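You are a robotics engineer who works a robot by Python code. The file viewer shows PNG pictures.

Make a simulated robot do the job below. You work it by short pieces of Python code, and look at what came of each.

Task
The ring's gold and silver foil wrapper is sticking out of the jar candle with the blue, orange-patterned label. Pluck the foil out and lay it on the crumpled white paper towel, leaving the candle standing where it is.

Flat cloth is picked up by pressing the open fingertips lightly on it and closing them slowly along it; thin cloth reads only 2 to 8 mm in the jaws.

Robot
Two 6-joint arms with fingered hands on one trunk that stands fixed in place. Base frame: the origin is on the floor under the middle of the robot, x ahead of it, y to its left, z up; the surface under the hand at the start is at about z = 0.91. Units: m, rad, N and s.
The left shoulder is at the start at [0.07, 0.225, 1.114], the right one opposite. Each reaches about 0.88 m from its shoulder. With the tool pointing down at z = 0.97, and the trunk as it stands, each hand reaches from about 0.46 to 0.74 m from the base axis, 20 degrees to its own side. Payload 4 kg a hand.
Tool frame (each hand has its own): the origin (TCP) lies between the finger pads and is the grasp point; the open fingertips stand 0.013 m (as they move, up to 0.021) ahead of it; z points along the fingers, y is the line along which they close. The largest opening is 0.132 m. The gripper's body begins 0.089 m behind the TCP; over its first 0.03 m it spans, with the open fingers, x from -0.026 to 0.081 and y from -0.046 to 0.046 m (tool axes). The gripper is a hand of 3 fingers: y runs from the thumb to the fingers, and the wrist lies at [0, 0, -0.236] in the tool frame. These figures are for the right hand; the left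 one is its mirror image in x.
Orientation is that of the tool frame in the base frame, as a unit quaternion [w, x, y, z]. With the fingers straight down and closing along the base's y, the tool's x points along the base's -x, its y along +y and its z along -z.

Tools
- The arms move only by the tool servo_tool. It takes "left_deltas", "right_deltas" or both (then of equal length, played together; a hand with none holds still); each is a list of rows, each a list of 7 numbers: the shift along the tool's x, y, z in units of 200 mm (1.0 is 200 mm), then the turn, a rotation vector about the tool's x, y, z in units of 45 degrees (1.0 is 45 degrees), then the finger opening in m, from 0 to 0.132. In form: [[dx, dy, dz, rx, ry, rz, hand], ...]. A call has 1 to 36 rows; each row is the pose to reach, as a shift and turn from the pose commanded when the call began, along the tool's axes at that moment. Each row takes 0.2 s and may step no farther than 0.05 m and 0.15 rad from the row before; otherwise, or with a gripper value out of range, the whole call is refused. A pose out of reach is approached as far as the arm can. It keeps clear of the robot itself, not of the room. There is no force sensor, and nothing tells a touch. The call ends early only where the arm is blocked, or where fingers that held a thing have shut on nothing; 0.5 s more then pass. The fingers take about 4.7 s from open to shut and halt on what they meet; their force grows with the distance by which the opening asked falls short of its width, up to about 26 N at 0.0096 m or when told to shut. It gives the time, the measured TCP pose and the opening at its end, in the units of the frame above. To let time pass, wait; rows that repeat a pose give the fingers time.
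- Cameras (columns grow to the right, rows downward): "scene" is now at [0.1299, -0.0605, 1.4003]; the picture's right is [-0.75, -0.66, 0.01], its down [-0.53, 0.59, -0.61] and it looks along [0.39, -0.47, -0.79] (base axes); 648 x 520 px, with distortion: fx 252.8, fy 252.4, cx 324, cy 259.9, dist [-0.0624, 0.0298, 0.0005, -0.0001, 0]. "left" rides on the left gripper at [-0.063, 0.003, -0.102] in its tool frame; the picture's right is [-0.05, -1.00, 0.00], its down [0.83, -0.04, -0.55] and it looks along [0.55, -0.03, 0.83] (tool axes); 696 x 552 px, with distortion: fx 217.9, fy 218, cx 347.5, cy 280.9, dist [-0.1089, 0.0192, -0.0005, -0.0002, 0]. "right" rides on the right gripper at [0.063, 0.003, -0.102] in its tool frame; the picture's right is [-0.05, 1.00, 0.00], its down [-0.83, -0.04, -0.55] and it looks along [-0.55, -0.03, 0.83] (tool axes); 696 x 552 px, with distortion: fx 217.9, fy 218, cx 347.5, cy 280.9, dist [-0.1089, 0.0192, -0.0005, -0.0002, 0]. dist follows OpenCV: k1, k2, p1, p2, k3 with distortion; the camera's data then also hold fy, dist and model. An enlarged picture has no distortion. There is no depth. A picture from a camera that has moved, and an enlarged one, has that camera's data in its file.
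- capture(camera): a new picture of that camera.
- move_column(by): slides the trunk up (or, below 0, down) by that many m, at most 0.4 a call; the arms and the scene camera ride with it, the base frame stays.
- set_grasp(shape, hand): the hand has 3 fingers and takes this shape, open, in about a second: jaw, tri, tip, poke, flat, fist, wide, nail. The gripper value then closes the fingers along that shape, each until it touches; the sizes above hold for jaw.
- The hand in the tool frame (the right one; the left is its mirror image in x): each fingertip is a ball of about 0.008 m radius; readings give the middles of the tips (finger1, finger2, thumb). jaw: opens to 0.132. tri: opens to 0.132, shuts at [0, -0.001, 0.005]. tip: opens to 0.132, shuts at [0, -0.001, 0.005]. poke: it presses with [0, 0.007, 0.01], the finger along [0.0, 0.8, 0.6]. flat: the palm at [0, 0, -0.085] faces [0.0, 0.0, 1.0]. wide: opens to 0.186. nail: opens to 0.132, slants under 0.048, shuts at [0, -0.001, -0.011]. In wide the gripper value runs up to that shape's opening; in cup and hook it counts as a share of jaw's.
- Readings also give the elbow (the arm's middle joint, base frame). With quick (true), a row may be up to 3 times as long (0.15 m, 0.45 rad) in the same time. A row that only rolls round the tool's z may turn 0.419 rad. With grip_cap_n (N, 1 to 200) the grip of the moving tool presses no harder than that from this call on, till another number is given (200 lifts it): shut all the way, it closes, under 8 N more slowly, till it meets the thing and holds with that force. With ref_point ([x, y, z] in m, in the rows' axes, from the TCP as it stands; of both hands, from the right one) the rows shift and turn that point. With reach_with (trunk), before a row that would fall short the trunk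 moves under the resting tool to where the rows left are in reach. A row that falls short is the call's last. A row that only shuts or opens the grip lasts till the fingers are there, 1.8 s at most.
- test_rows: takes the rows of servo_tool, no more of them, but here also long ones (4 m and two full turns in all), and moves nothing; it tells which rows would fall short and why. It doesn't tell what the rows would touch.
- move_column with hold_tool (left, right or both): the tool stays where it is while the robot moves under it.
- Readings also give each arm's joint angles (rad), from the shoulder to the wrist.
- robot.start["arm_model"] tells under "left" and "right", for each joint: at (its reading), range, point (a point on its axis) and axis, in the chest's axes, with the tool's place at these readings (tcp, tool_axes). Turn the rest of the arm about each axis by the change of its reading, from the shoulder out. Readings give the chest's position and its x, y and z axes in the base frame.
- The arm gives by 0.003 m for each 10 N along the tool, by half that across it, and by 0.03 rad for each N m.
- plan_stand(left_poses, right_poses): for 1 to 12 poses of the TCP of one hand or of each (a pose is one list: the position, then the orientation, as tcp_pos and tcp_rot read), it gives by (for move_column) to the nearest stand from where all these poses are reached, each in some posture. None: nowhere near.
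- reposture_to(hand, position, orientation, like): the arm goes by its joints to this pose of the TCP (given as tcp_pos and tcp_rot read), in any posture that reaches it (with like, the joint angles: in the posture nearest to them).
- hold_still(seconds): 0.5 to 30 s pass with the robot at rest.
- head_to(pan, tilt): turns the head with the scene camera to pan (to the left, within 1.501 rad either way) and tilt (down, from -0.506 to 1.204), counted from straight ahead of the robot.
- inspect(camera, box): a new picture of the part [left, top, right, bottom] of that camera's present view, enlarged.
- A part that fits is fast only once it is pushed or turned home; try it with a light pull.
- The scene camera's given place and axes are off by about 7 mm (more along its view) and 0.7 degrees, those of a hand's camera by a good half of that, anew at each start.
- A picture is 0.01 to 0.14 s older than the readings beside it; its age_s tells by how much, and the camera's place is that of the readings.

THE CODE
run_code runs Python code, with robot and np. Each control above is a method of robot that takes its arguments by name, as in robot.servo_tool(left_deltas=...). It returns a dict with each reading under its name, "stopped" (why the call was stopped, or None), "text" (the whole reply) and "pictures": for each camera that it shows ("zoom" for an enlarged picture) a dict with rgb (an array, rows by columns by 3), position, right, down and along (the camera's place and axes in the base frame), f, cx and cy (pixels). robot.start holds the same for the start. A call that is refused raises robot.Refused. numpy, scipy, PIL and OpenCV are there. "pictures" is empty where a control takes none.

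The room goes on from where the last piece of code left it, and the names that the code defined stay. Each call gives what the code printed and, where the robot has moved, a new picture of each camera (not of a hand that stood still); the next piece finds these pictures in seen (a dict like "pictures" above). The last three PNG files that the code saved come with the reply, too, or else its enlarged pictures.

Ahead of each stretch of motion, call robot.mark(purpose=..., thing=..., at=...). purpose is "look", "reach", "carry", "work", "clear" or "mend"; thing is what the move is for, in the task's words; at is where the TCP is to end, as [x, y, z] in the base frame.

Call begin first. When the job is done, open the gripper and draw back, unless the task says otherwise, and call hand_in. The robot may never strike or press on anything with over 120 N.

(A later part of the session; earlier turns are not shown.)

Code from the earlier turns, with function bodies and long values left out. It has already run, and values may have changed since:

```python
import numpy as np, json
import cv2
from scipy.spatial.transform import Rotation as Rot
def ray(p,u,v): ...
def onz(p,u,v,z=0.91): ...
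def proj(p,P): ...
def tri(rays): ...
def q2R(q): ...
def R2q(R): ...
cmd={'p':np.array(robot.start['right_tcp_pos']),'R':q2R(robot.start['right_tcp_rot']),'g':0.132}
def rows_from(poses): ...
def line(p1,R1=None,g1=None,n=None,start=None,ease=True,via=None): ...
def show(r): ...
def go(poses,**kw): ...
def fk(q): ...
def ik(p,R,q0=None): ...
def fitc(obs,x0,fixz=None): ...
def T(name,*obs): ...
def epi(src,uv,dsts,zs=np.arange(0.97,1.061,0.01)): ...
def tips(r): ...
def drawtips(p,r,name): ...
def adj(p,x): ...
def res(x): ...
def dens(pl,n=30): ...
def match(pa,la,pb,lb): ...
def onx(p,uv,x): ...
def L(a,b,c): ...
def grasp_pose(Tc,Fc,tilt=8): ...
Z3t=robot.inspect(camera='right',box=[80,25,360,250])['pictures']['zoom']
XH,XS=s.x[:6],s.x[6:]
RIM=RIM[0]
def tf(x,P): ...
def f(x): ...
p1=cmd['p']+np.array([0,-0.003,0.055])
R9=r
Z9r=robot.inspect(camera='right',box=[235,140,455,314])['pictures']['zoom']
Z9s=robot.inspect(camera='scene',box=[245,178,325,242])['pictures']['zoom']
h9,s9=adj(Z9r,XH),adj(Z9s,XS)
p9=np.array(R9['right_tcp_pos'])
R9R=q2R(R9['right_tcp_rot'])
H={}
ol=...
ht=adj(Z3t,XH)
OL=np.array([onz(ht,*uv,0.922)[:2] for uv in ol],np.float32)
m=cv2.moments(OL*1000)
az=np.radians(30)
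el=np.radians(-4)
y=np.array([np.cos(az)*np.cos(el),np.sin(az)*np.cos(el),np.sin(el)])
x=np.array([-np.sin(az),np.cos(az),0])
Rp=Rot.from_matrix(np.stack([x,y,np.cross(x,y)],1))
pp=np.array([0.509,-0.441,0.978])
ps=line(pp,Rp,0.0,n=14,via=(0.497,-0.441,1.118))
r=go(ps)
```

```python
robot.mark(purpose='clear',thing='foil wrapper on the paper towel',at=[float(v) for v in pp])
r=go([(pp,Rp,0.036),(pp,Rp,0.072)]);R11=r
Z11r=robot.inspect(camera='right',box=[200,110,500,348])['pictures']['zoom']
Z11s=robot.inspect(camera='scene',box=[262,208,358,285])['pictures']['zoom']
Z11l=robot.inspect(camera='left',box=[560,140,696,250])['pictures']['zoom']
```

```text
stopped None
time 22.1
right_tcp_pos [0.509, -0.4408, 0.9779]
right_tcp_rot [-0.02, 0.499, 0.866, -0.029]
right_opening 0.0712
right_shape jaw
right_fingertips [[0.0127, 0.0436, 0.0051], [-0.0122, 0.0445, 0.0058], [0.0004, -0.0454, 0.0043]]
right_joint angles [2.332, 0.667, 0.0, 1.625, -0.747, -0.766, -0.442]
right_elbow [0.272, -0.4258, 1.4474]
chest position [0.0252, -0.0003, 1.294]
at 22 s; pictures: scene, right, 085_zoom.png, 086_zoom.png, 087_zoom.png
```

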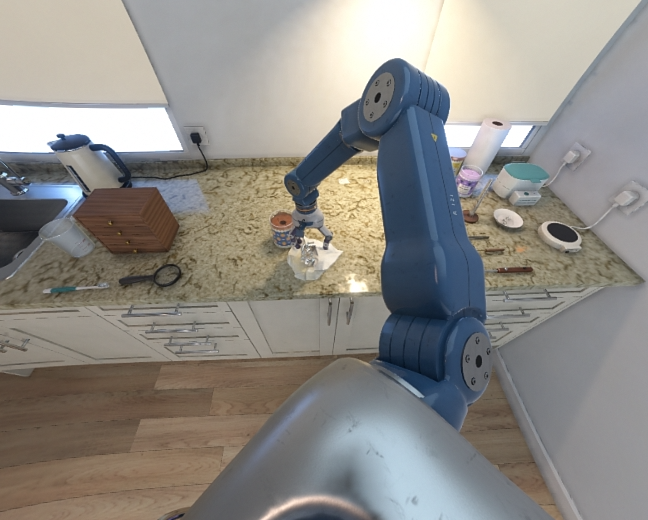

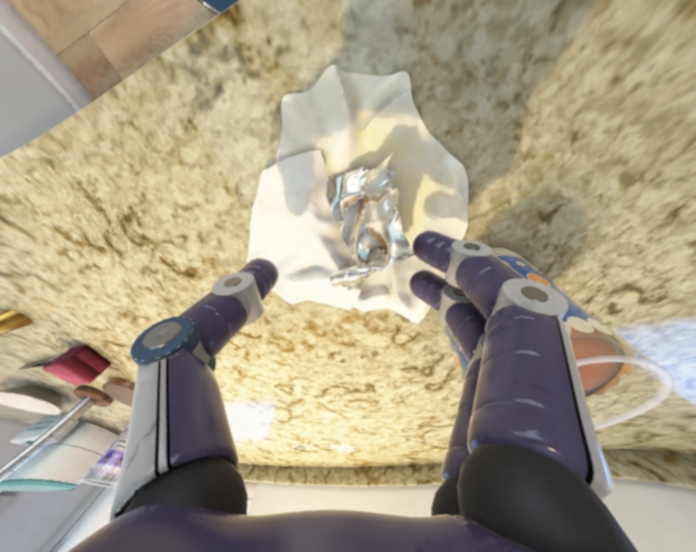

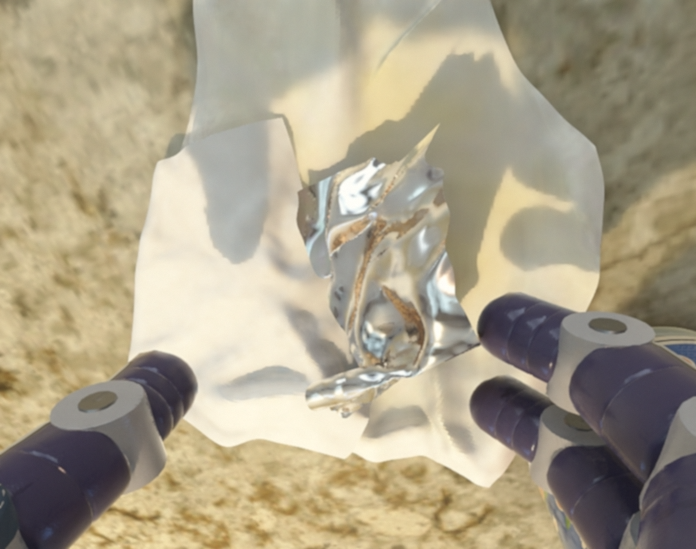

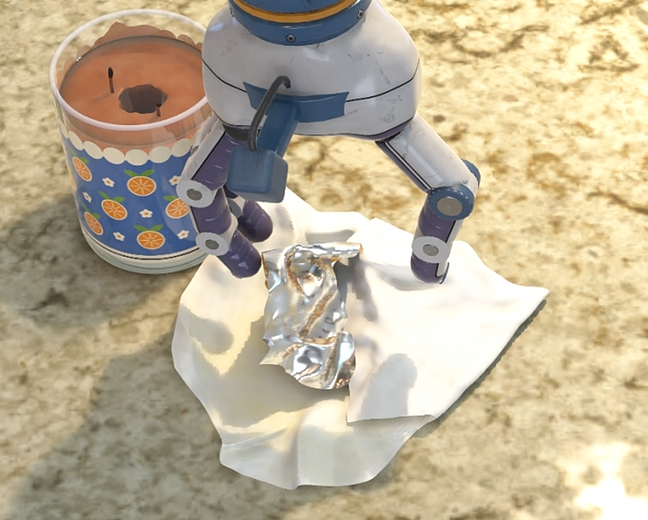

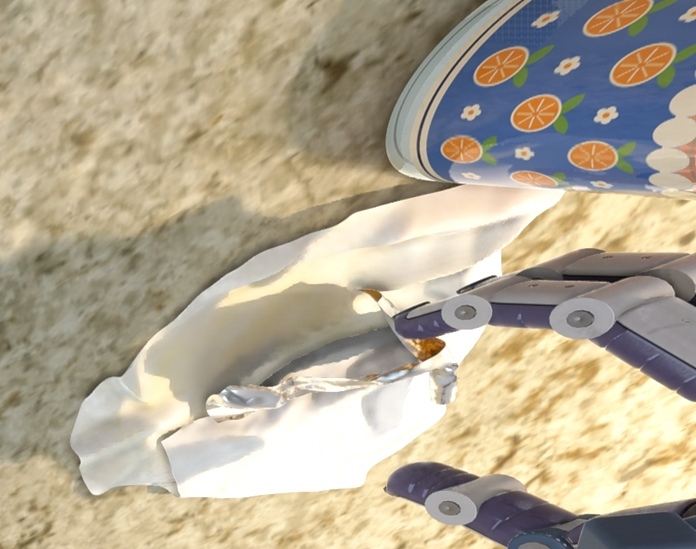

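```python
pe=np.array([0.495,-0.445,1.125])
robot.mark(purpose='clear',thing='foil wrapper on the paper towel',at=[float(v) for v in pe])
r=go(line(pe,Rp,0.072,n=8,via=(0.509,-0.441,1.07)));R12=r
Z12r=robot.inspect(camera='right',box=[230,70,530,308])['pictures']['zoom']
Z12s=robot.inspect(camera='scene',box=[262,208,358,285])['pictures']['zoom']
Z12l=robot.inspect(camera='left',box=[560,140,696,250])['pictures']['zoom']
```

```text
stopped None
time 24.4
right_tcp_pos [0.4951, -0.4444, 1.1237]
right_tcp_rot [-0.018, 0.501, 0.865, -0.03]
right_opening 0.0713
right_shape jaw
right_fingertips [[0.0127, 0.0436, 0.0051], [-0.0122, 0.0445, 0.0058], [0.0004, -0.0454, 0.0043]]
right_joint angles [2.73, 0.737, 0.0, 1.688, -0.81, -1.119, -0.415]
right_elbow [0.1913, -0.4427, 1.5017]
chest position [0.0253, -0.0003, 1.294]
at 24 s; pictures: scene, right, 090_zoom.png, 091_zoom.png, 092_zoom.png
```

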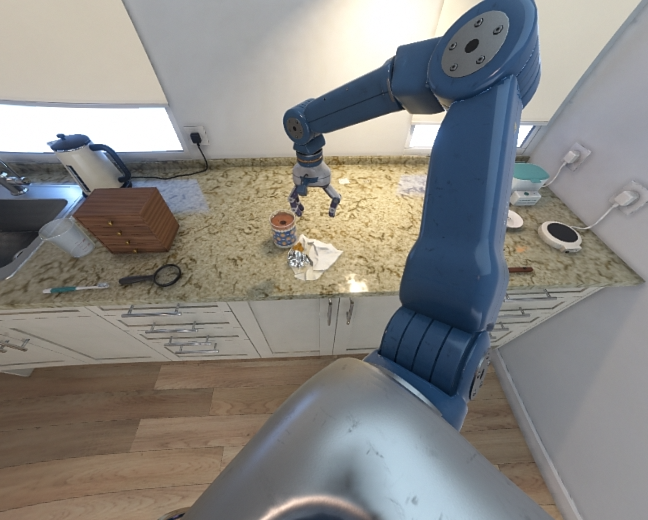

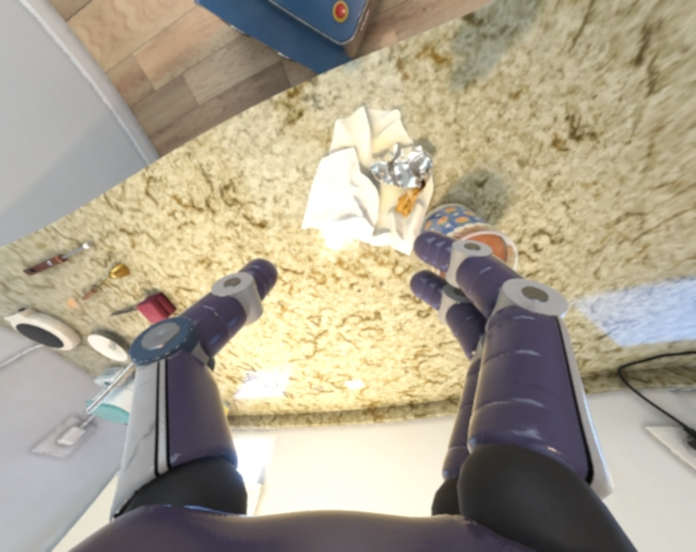

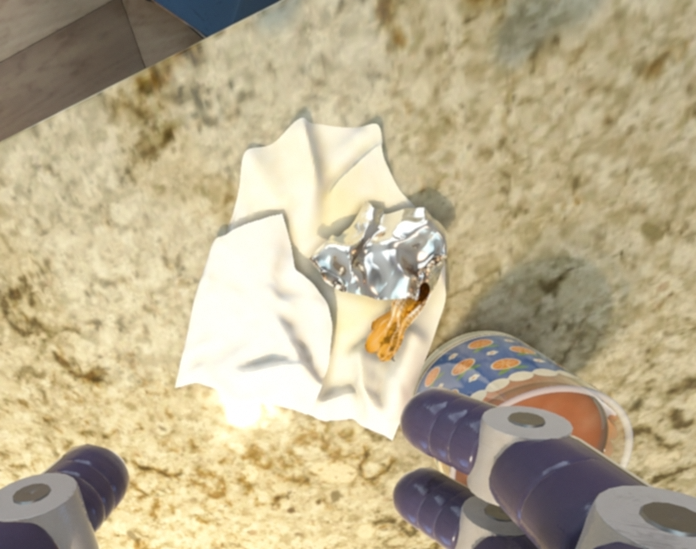

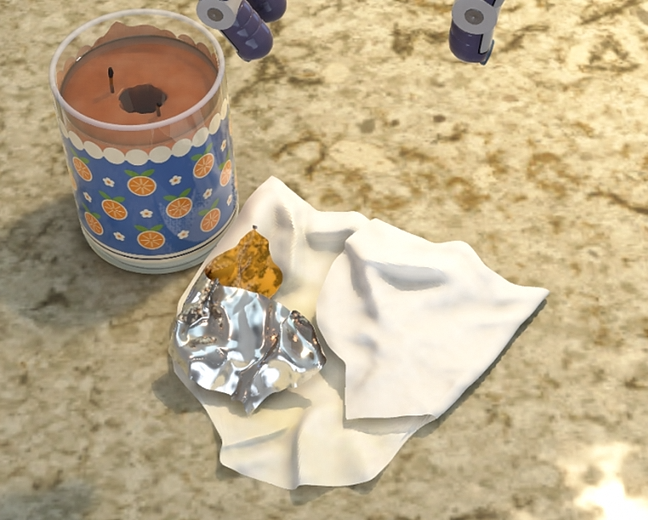

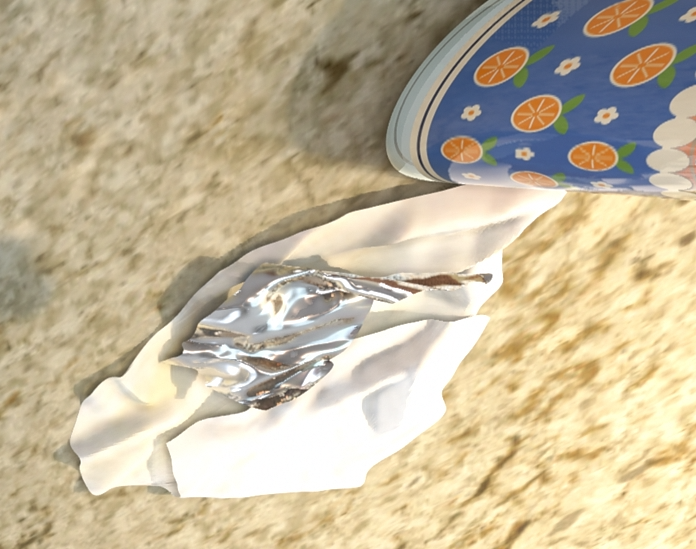

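```python
r=robot.hold_still(seconds=2)
Z13r=robot.inspect(camera='right',box=[340,125,460,220])['pictures']['zoom']
Z13s=robot.inspect(camera='scene',box=[276,236,322,273])['pictures']['zoom']
Z13l=robot.inspect(camera='left',box=[560,140,696,250])['pictures']['zoom']
```

```text
at 26 s; pictures: scene, 095_zoom.png, 096_zoom.png, 097_zoom.png
```

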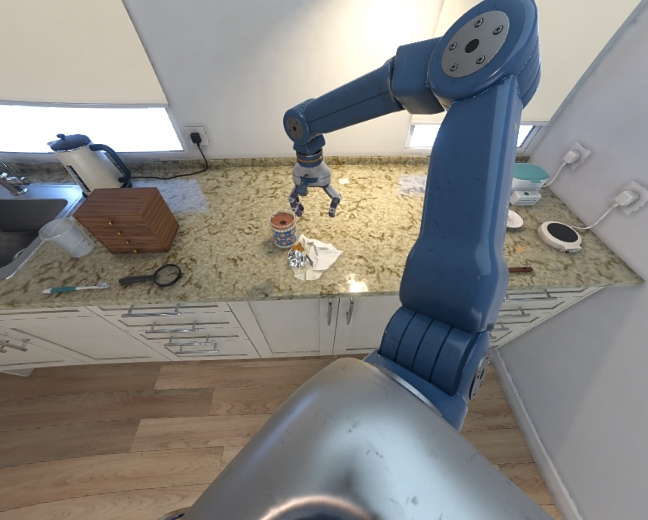

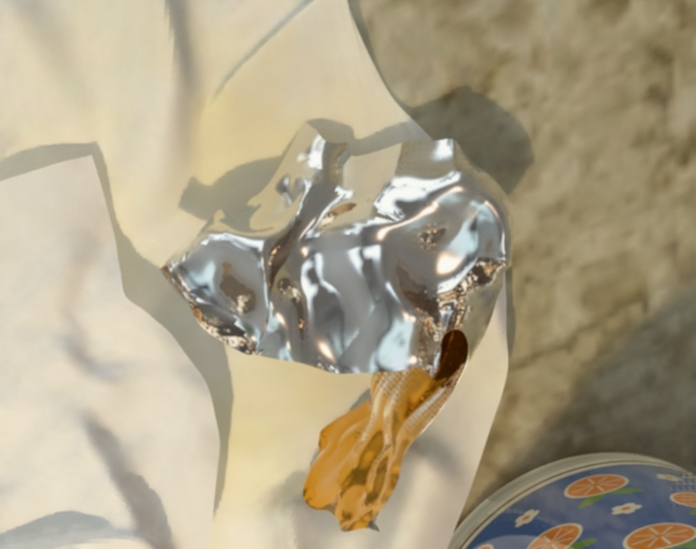

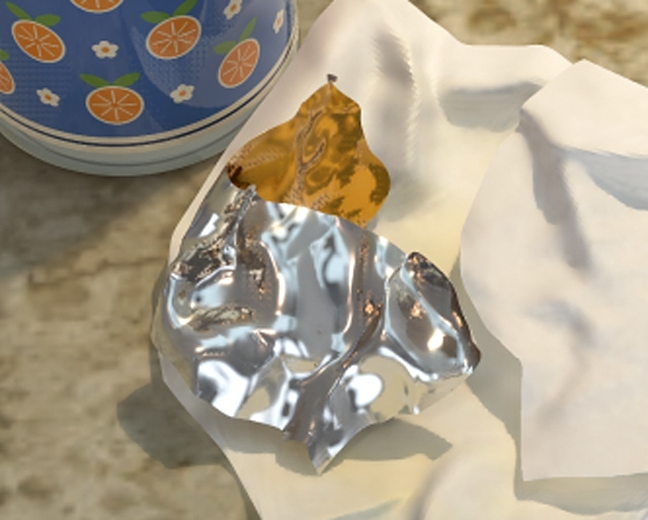

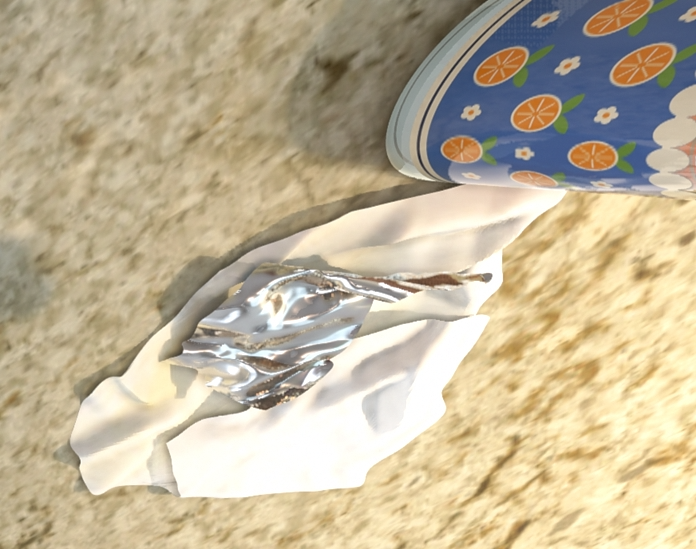

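```python
h13,s13=adj(Z13r,XH),adj(Z13s,XS)
h12=adj(Z12r,XH)
ol2=[(302,117),(350,128),(378,124),(385,160),(412,205),(442,230),(448,290),(420,370),(392,439),(355,420),(318,420),(240,400),(176,386),(195,290),(217,236),(232,220),(243,152),(275,145)]
OL2=np.array([onz(h12,*uv,0.922)[:2] for uv in ol2],np.float32)*1000
m=cv2.moments(OL2);print('towel centroid',m['m10']/m['m00'],m['m01']/m['m00'])
for n,a,b in [('spike',(305,122),(318,475)),('corner',(161,269),(481,360)),('edge',(452,139),(200,396)),('fold',(511,255),(172,265)),('flap',(374,529),(331,76)),('loop',(452,331),(250,186))]:
    P=T(n,(h13,a),(s13,b));print('   inside towel by mm',round(cv2.pointPolygonTest(OL2,(float(P[0]*1000),float(P[1]*1000)),True),1))
print('jar rim',fitc([(adj(Z12s,XS),[(52,70),(72,32),(135,10),(200,24),(226,62),(205,108),(135,129),(72,112)])],[0.635,-0.44,0.04,1.0],1.024), RIM)
print(np.abs(Z13l['rgb'].astype(float)-Z12l['rgb']).mean())
```

```text
towel centroid 507.613457783616 -433.17200768150786
spike [ 0.5033 -0.369   0.9174] [0.0011 0.0011]
   inside towel by mm 19.0
corner [ 0.4879 -0.4085  0.9365] [0.0012 0.0012]
   inside towel by mm 49.1
edge [ 0.5307 -0.3587  0.9342] [0.0017 0.0017]
   inside towel by mm -0.1
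fold [ 0.5503 -0.3714  0.9545] [0.0015 0.0015]
   inside towel by mm 8.3
flap [ 0.5553 -0.4296  0.9675] [0.0012 0.0012]
   inside towel by mm 33.0
loop [ 0.5421 -0.3892  0.9738] [0.0026 0.0026]
   inside towel by mm 26.6
jar rim (array([ 0.6298, -0.4319,  0.0424,  1.    ]), np.float64(0.0007087826583251304)) [ 0.6311 -0.4315  0.0406  1.0241]
3.850618330786034
at 26 s; pictures: none, as the robot has not moved
```

Request:
hand_in()

```text
Handed in.
```

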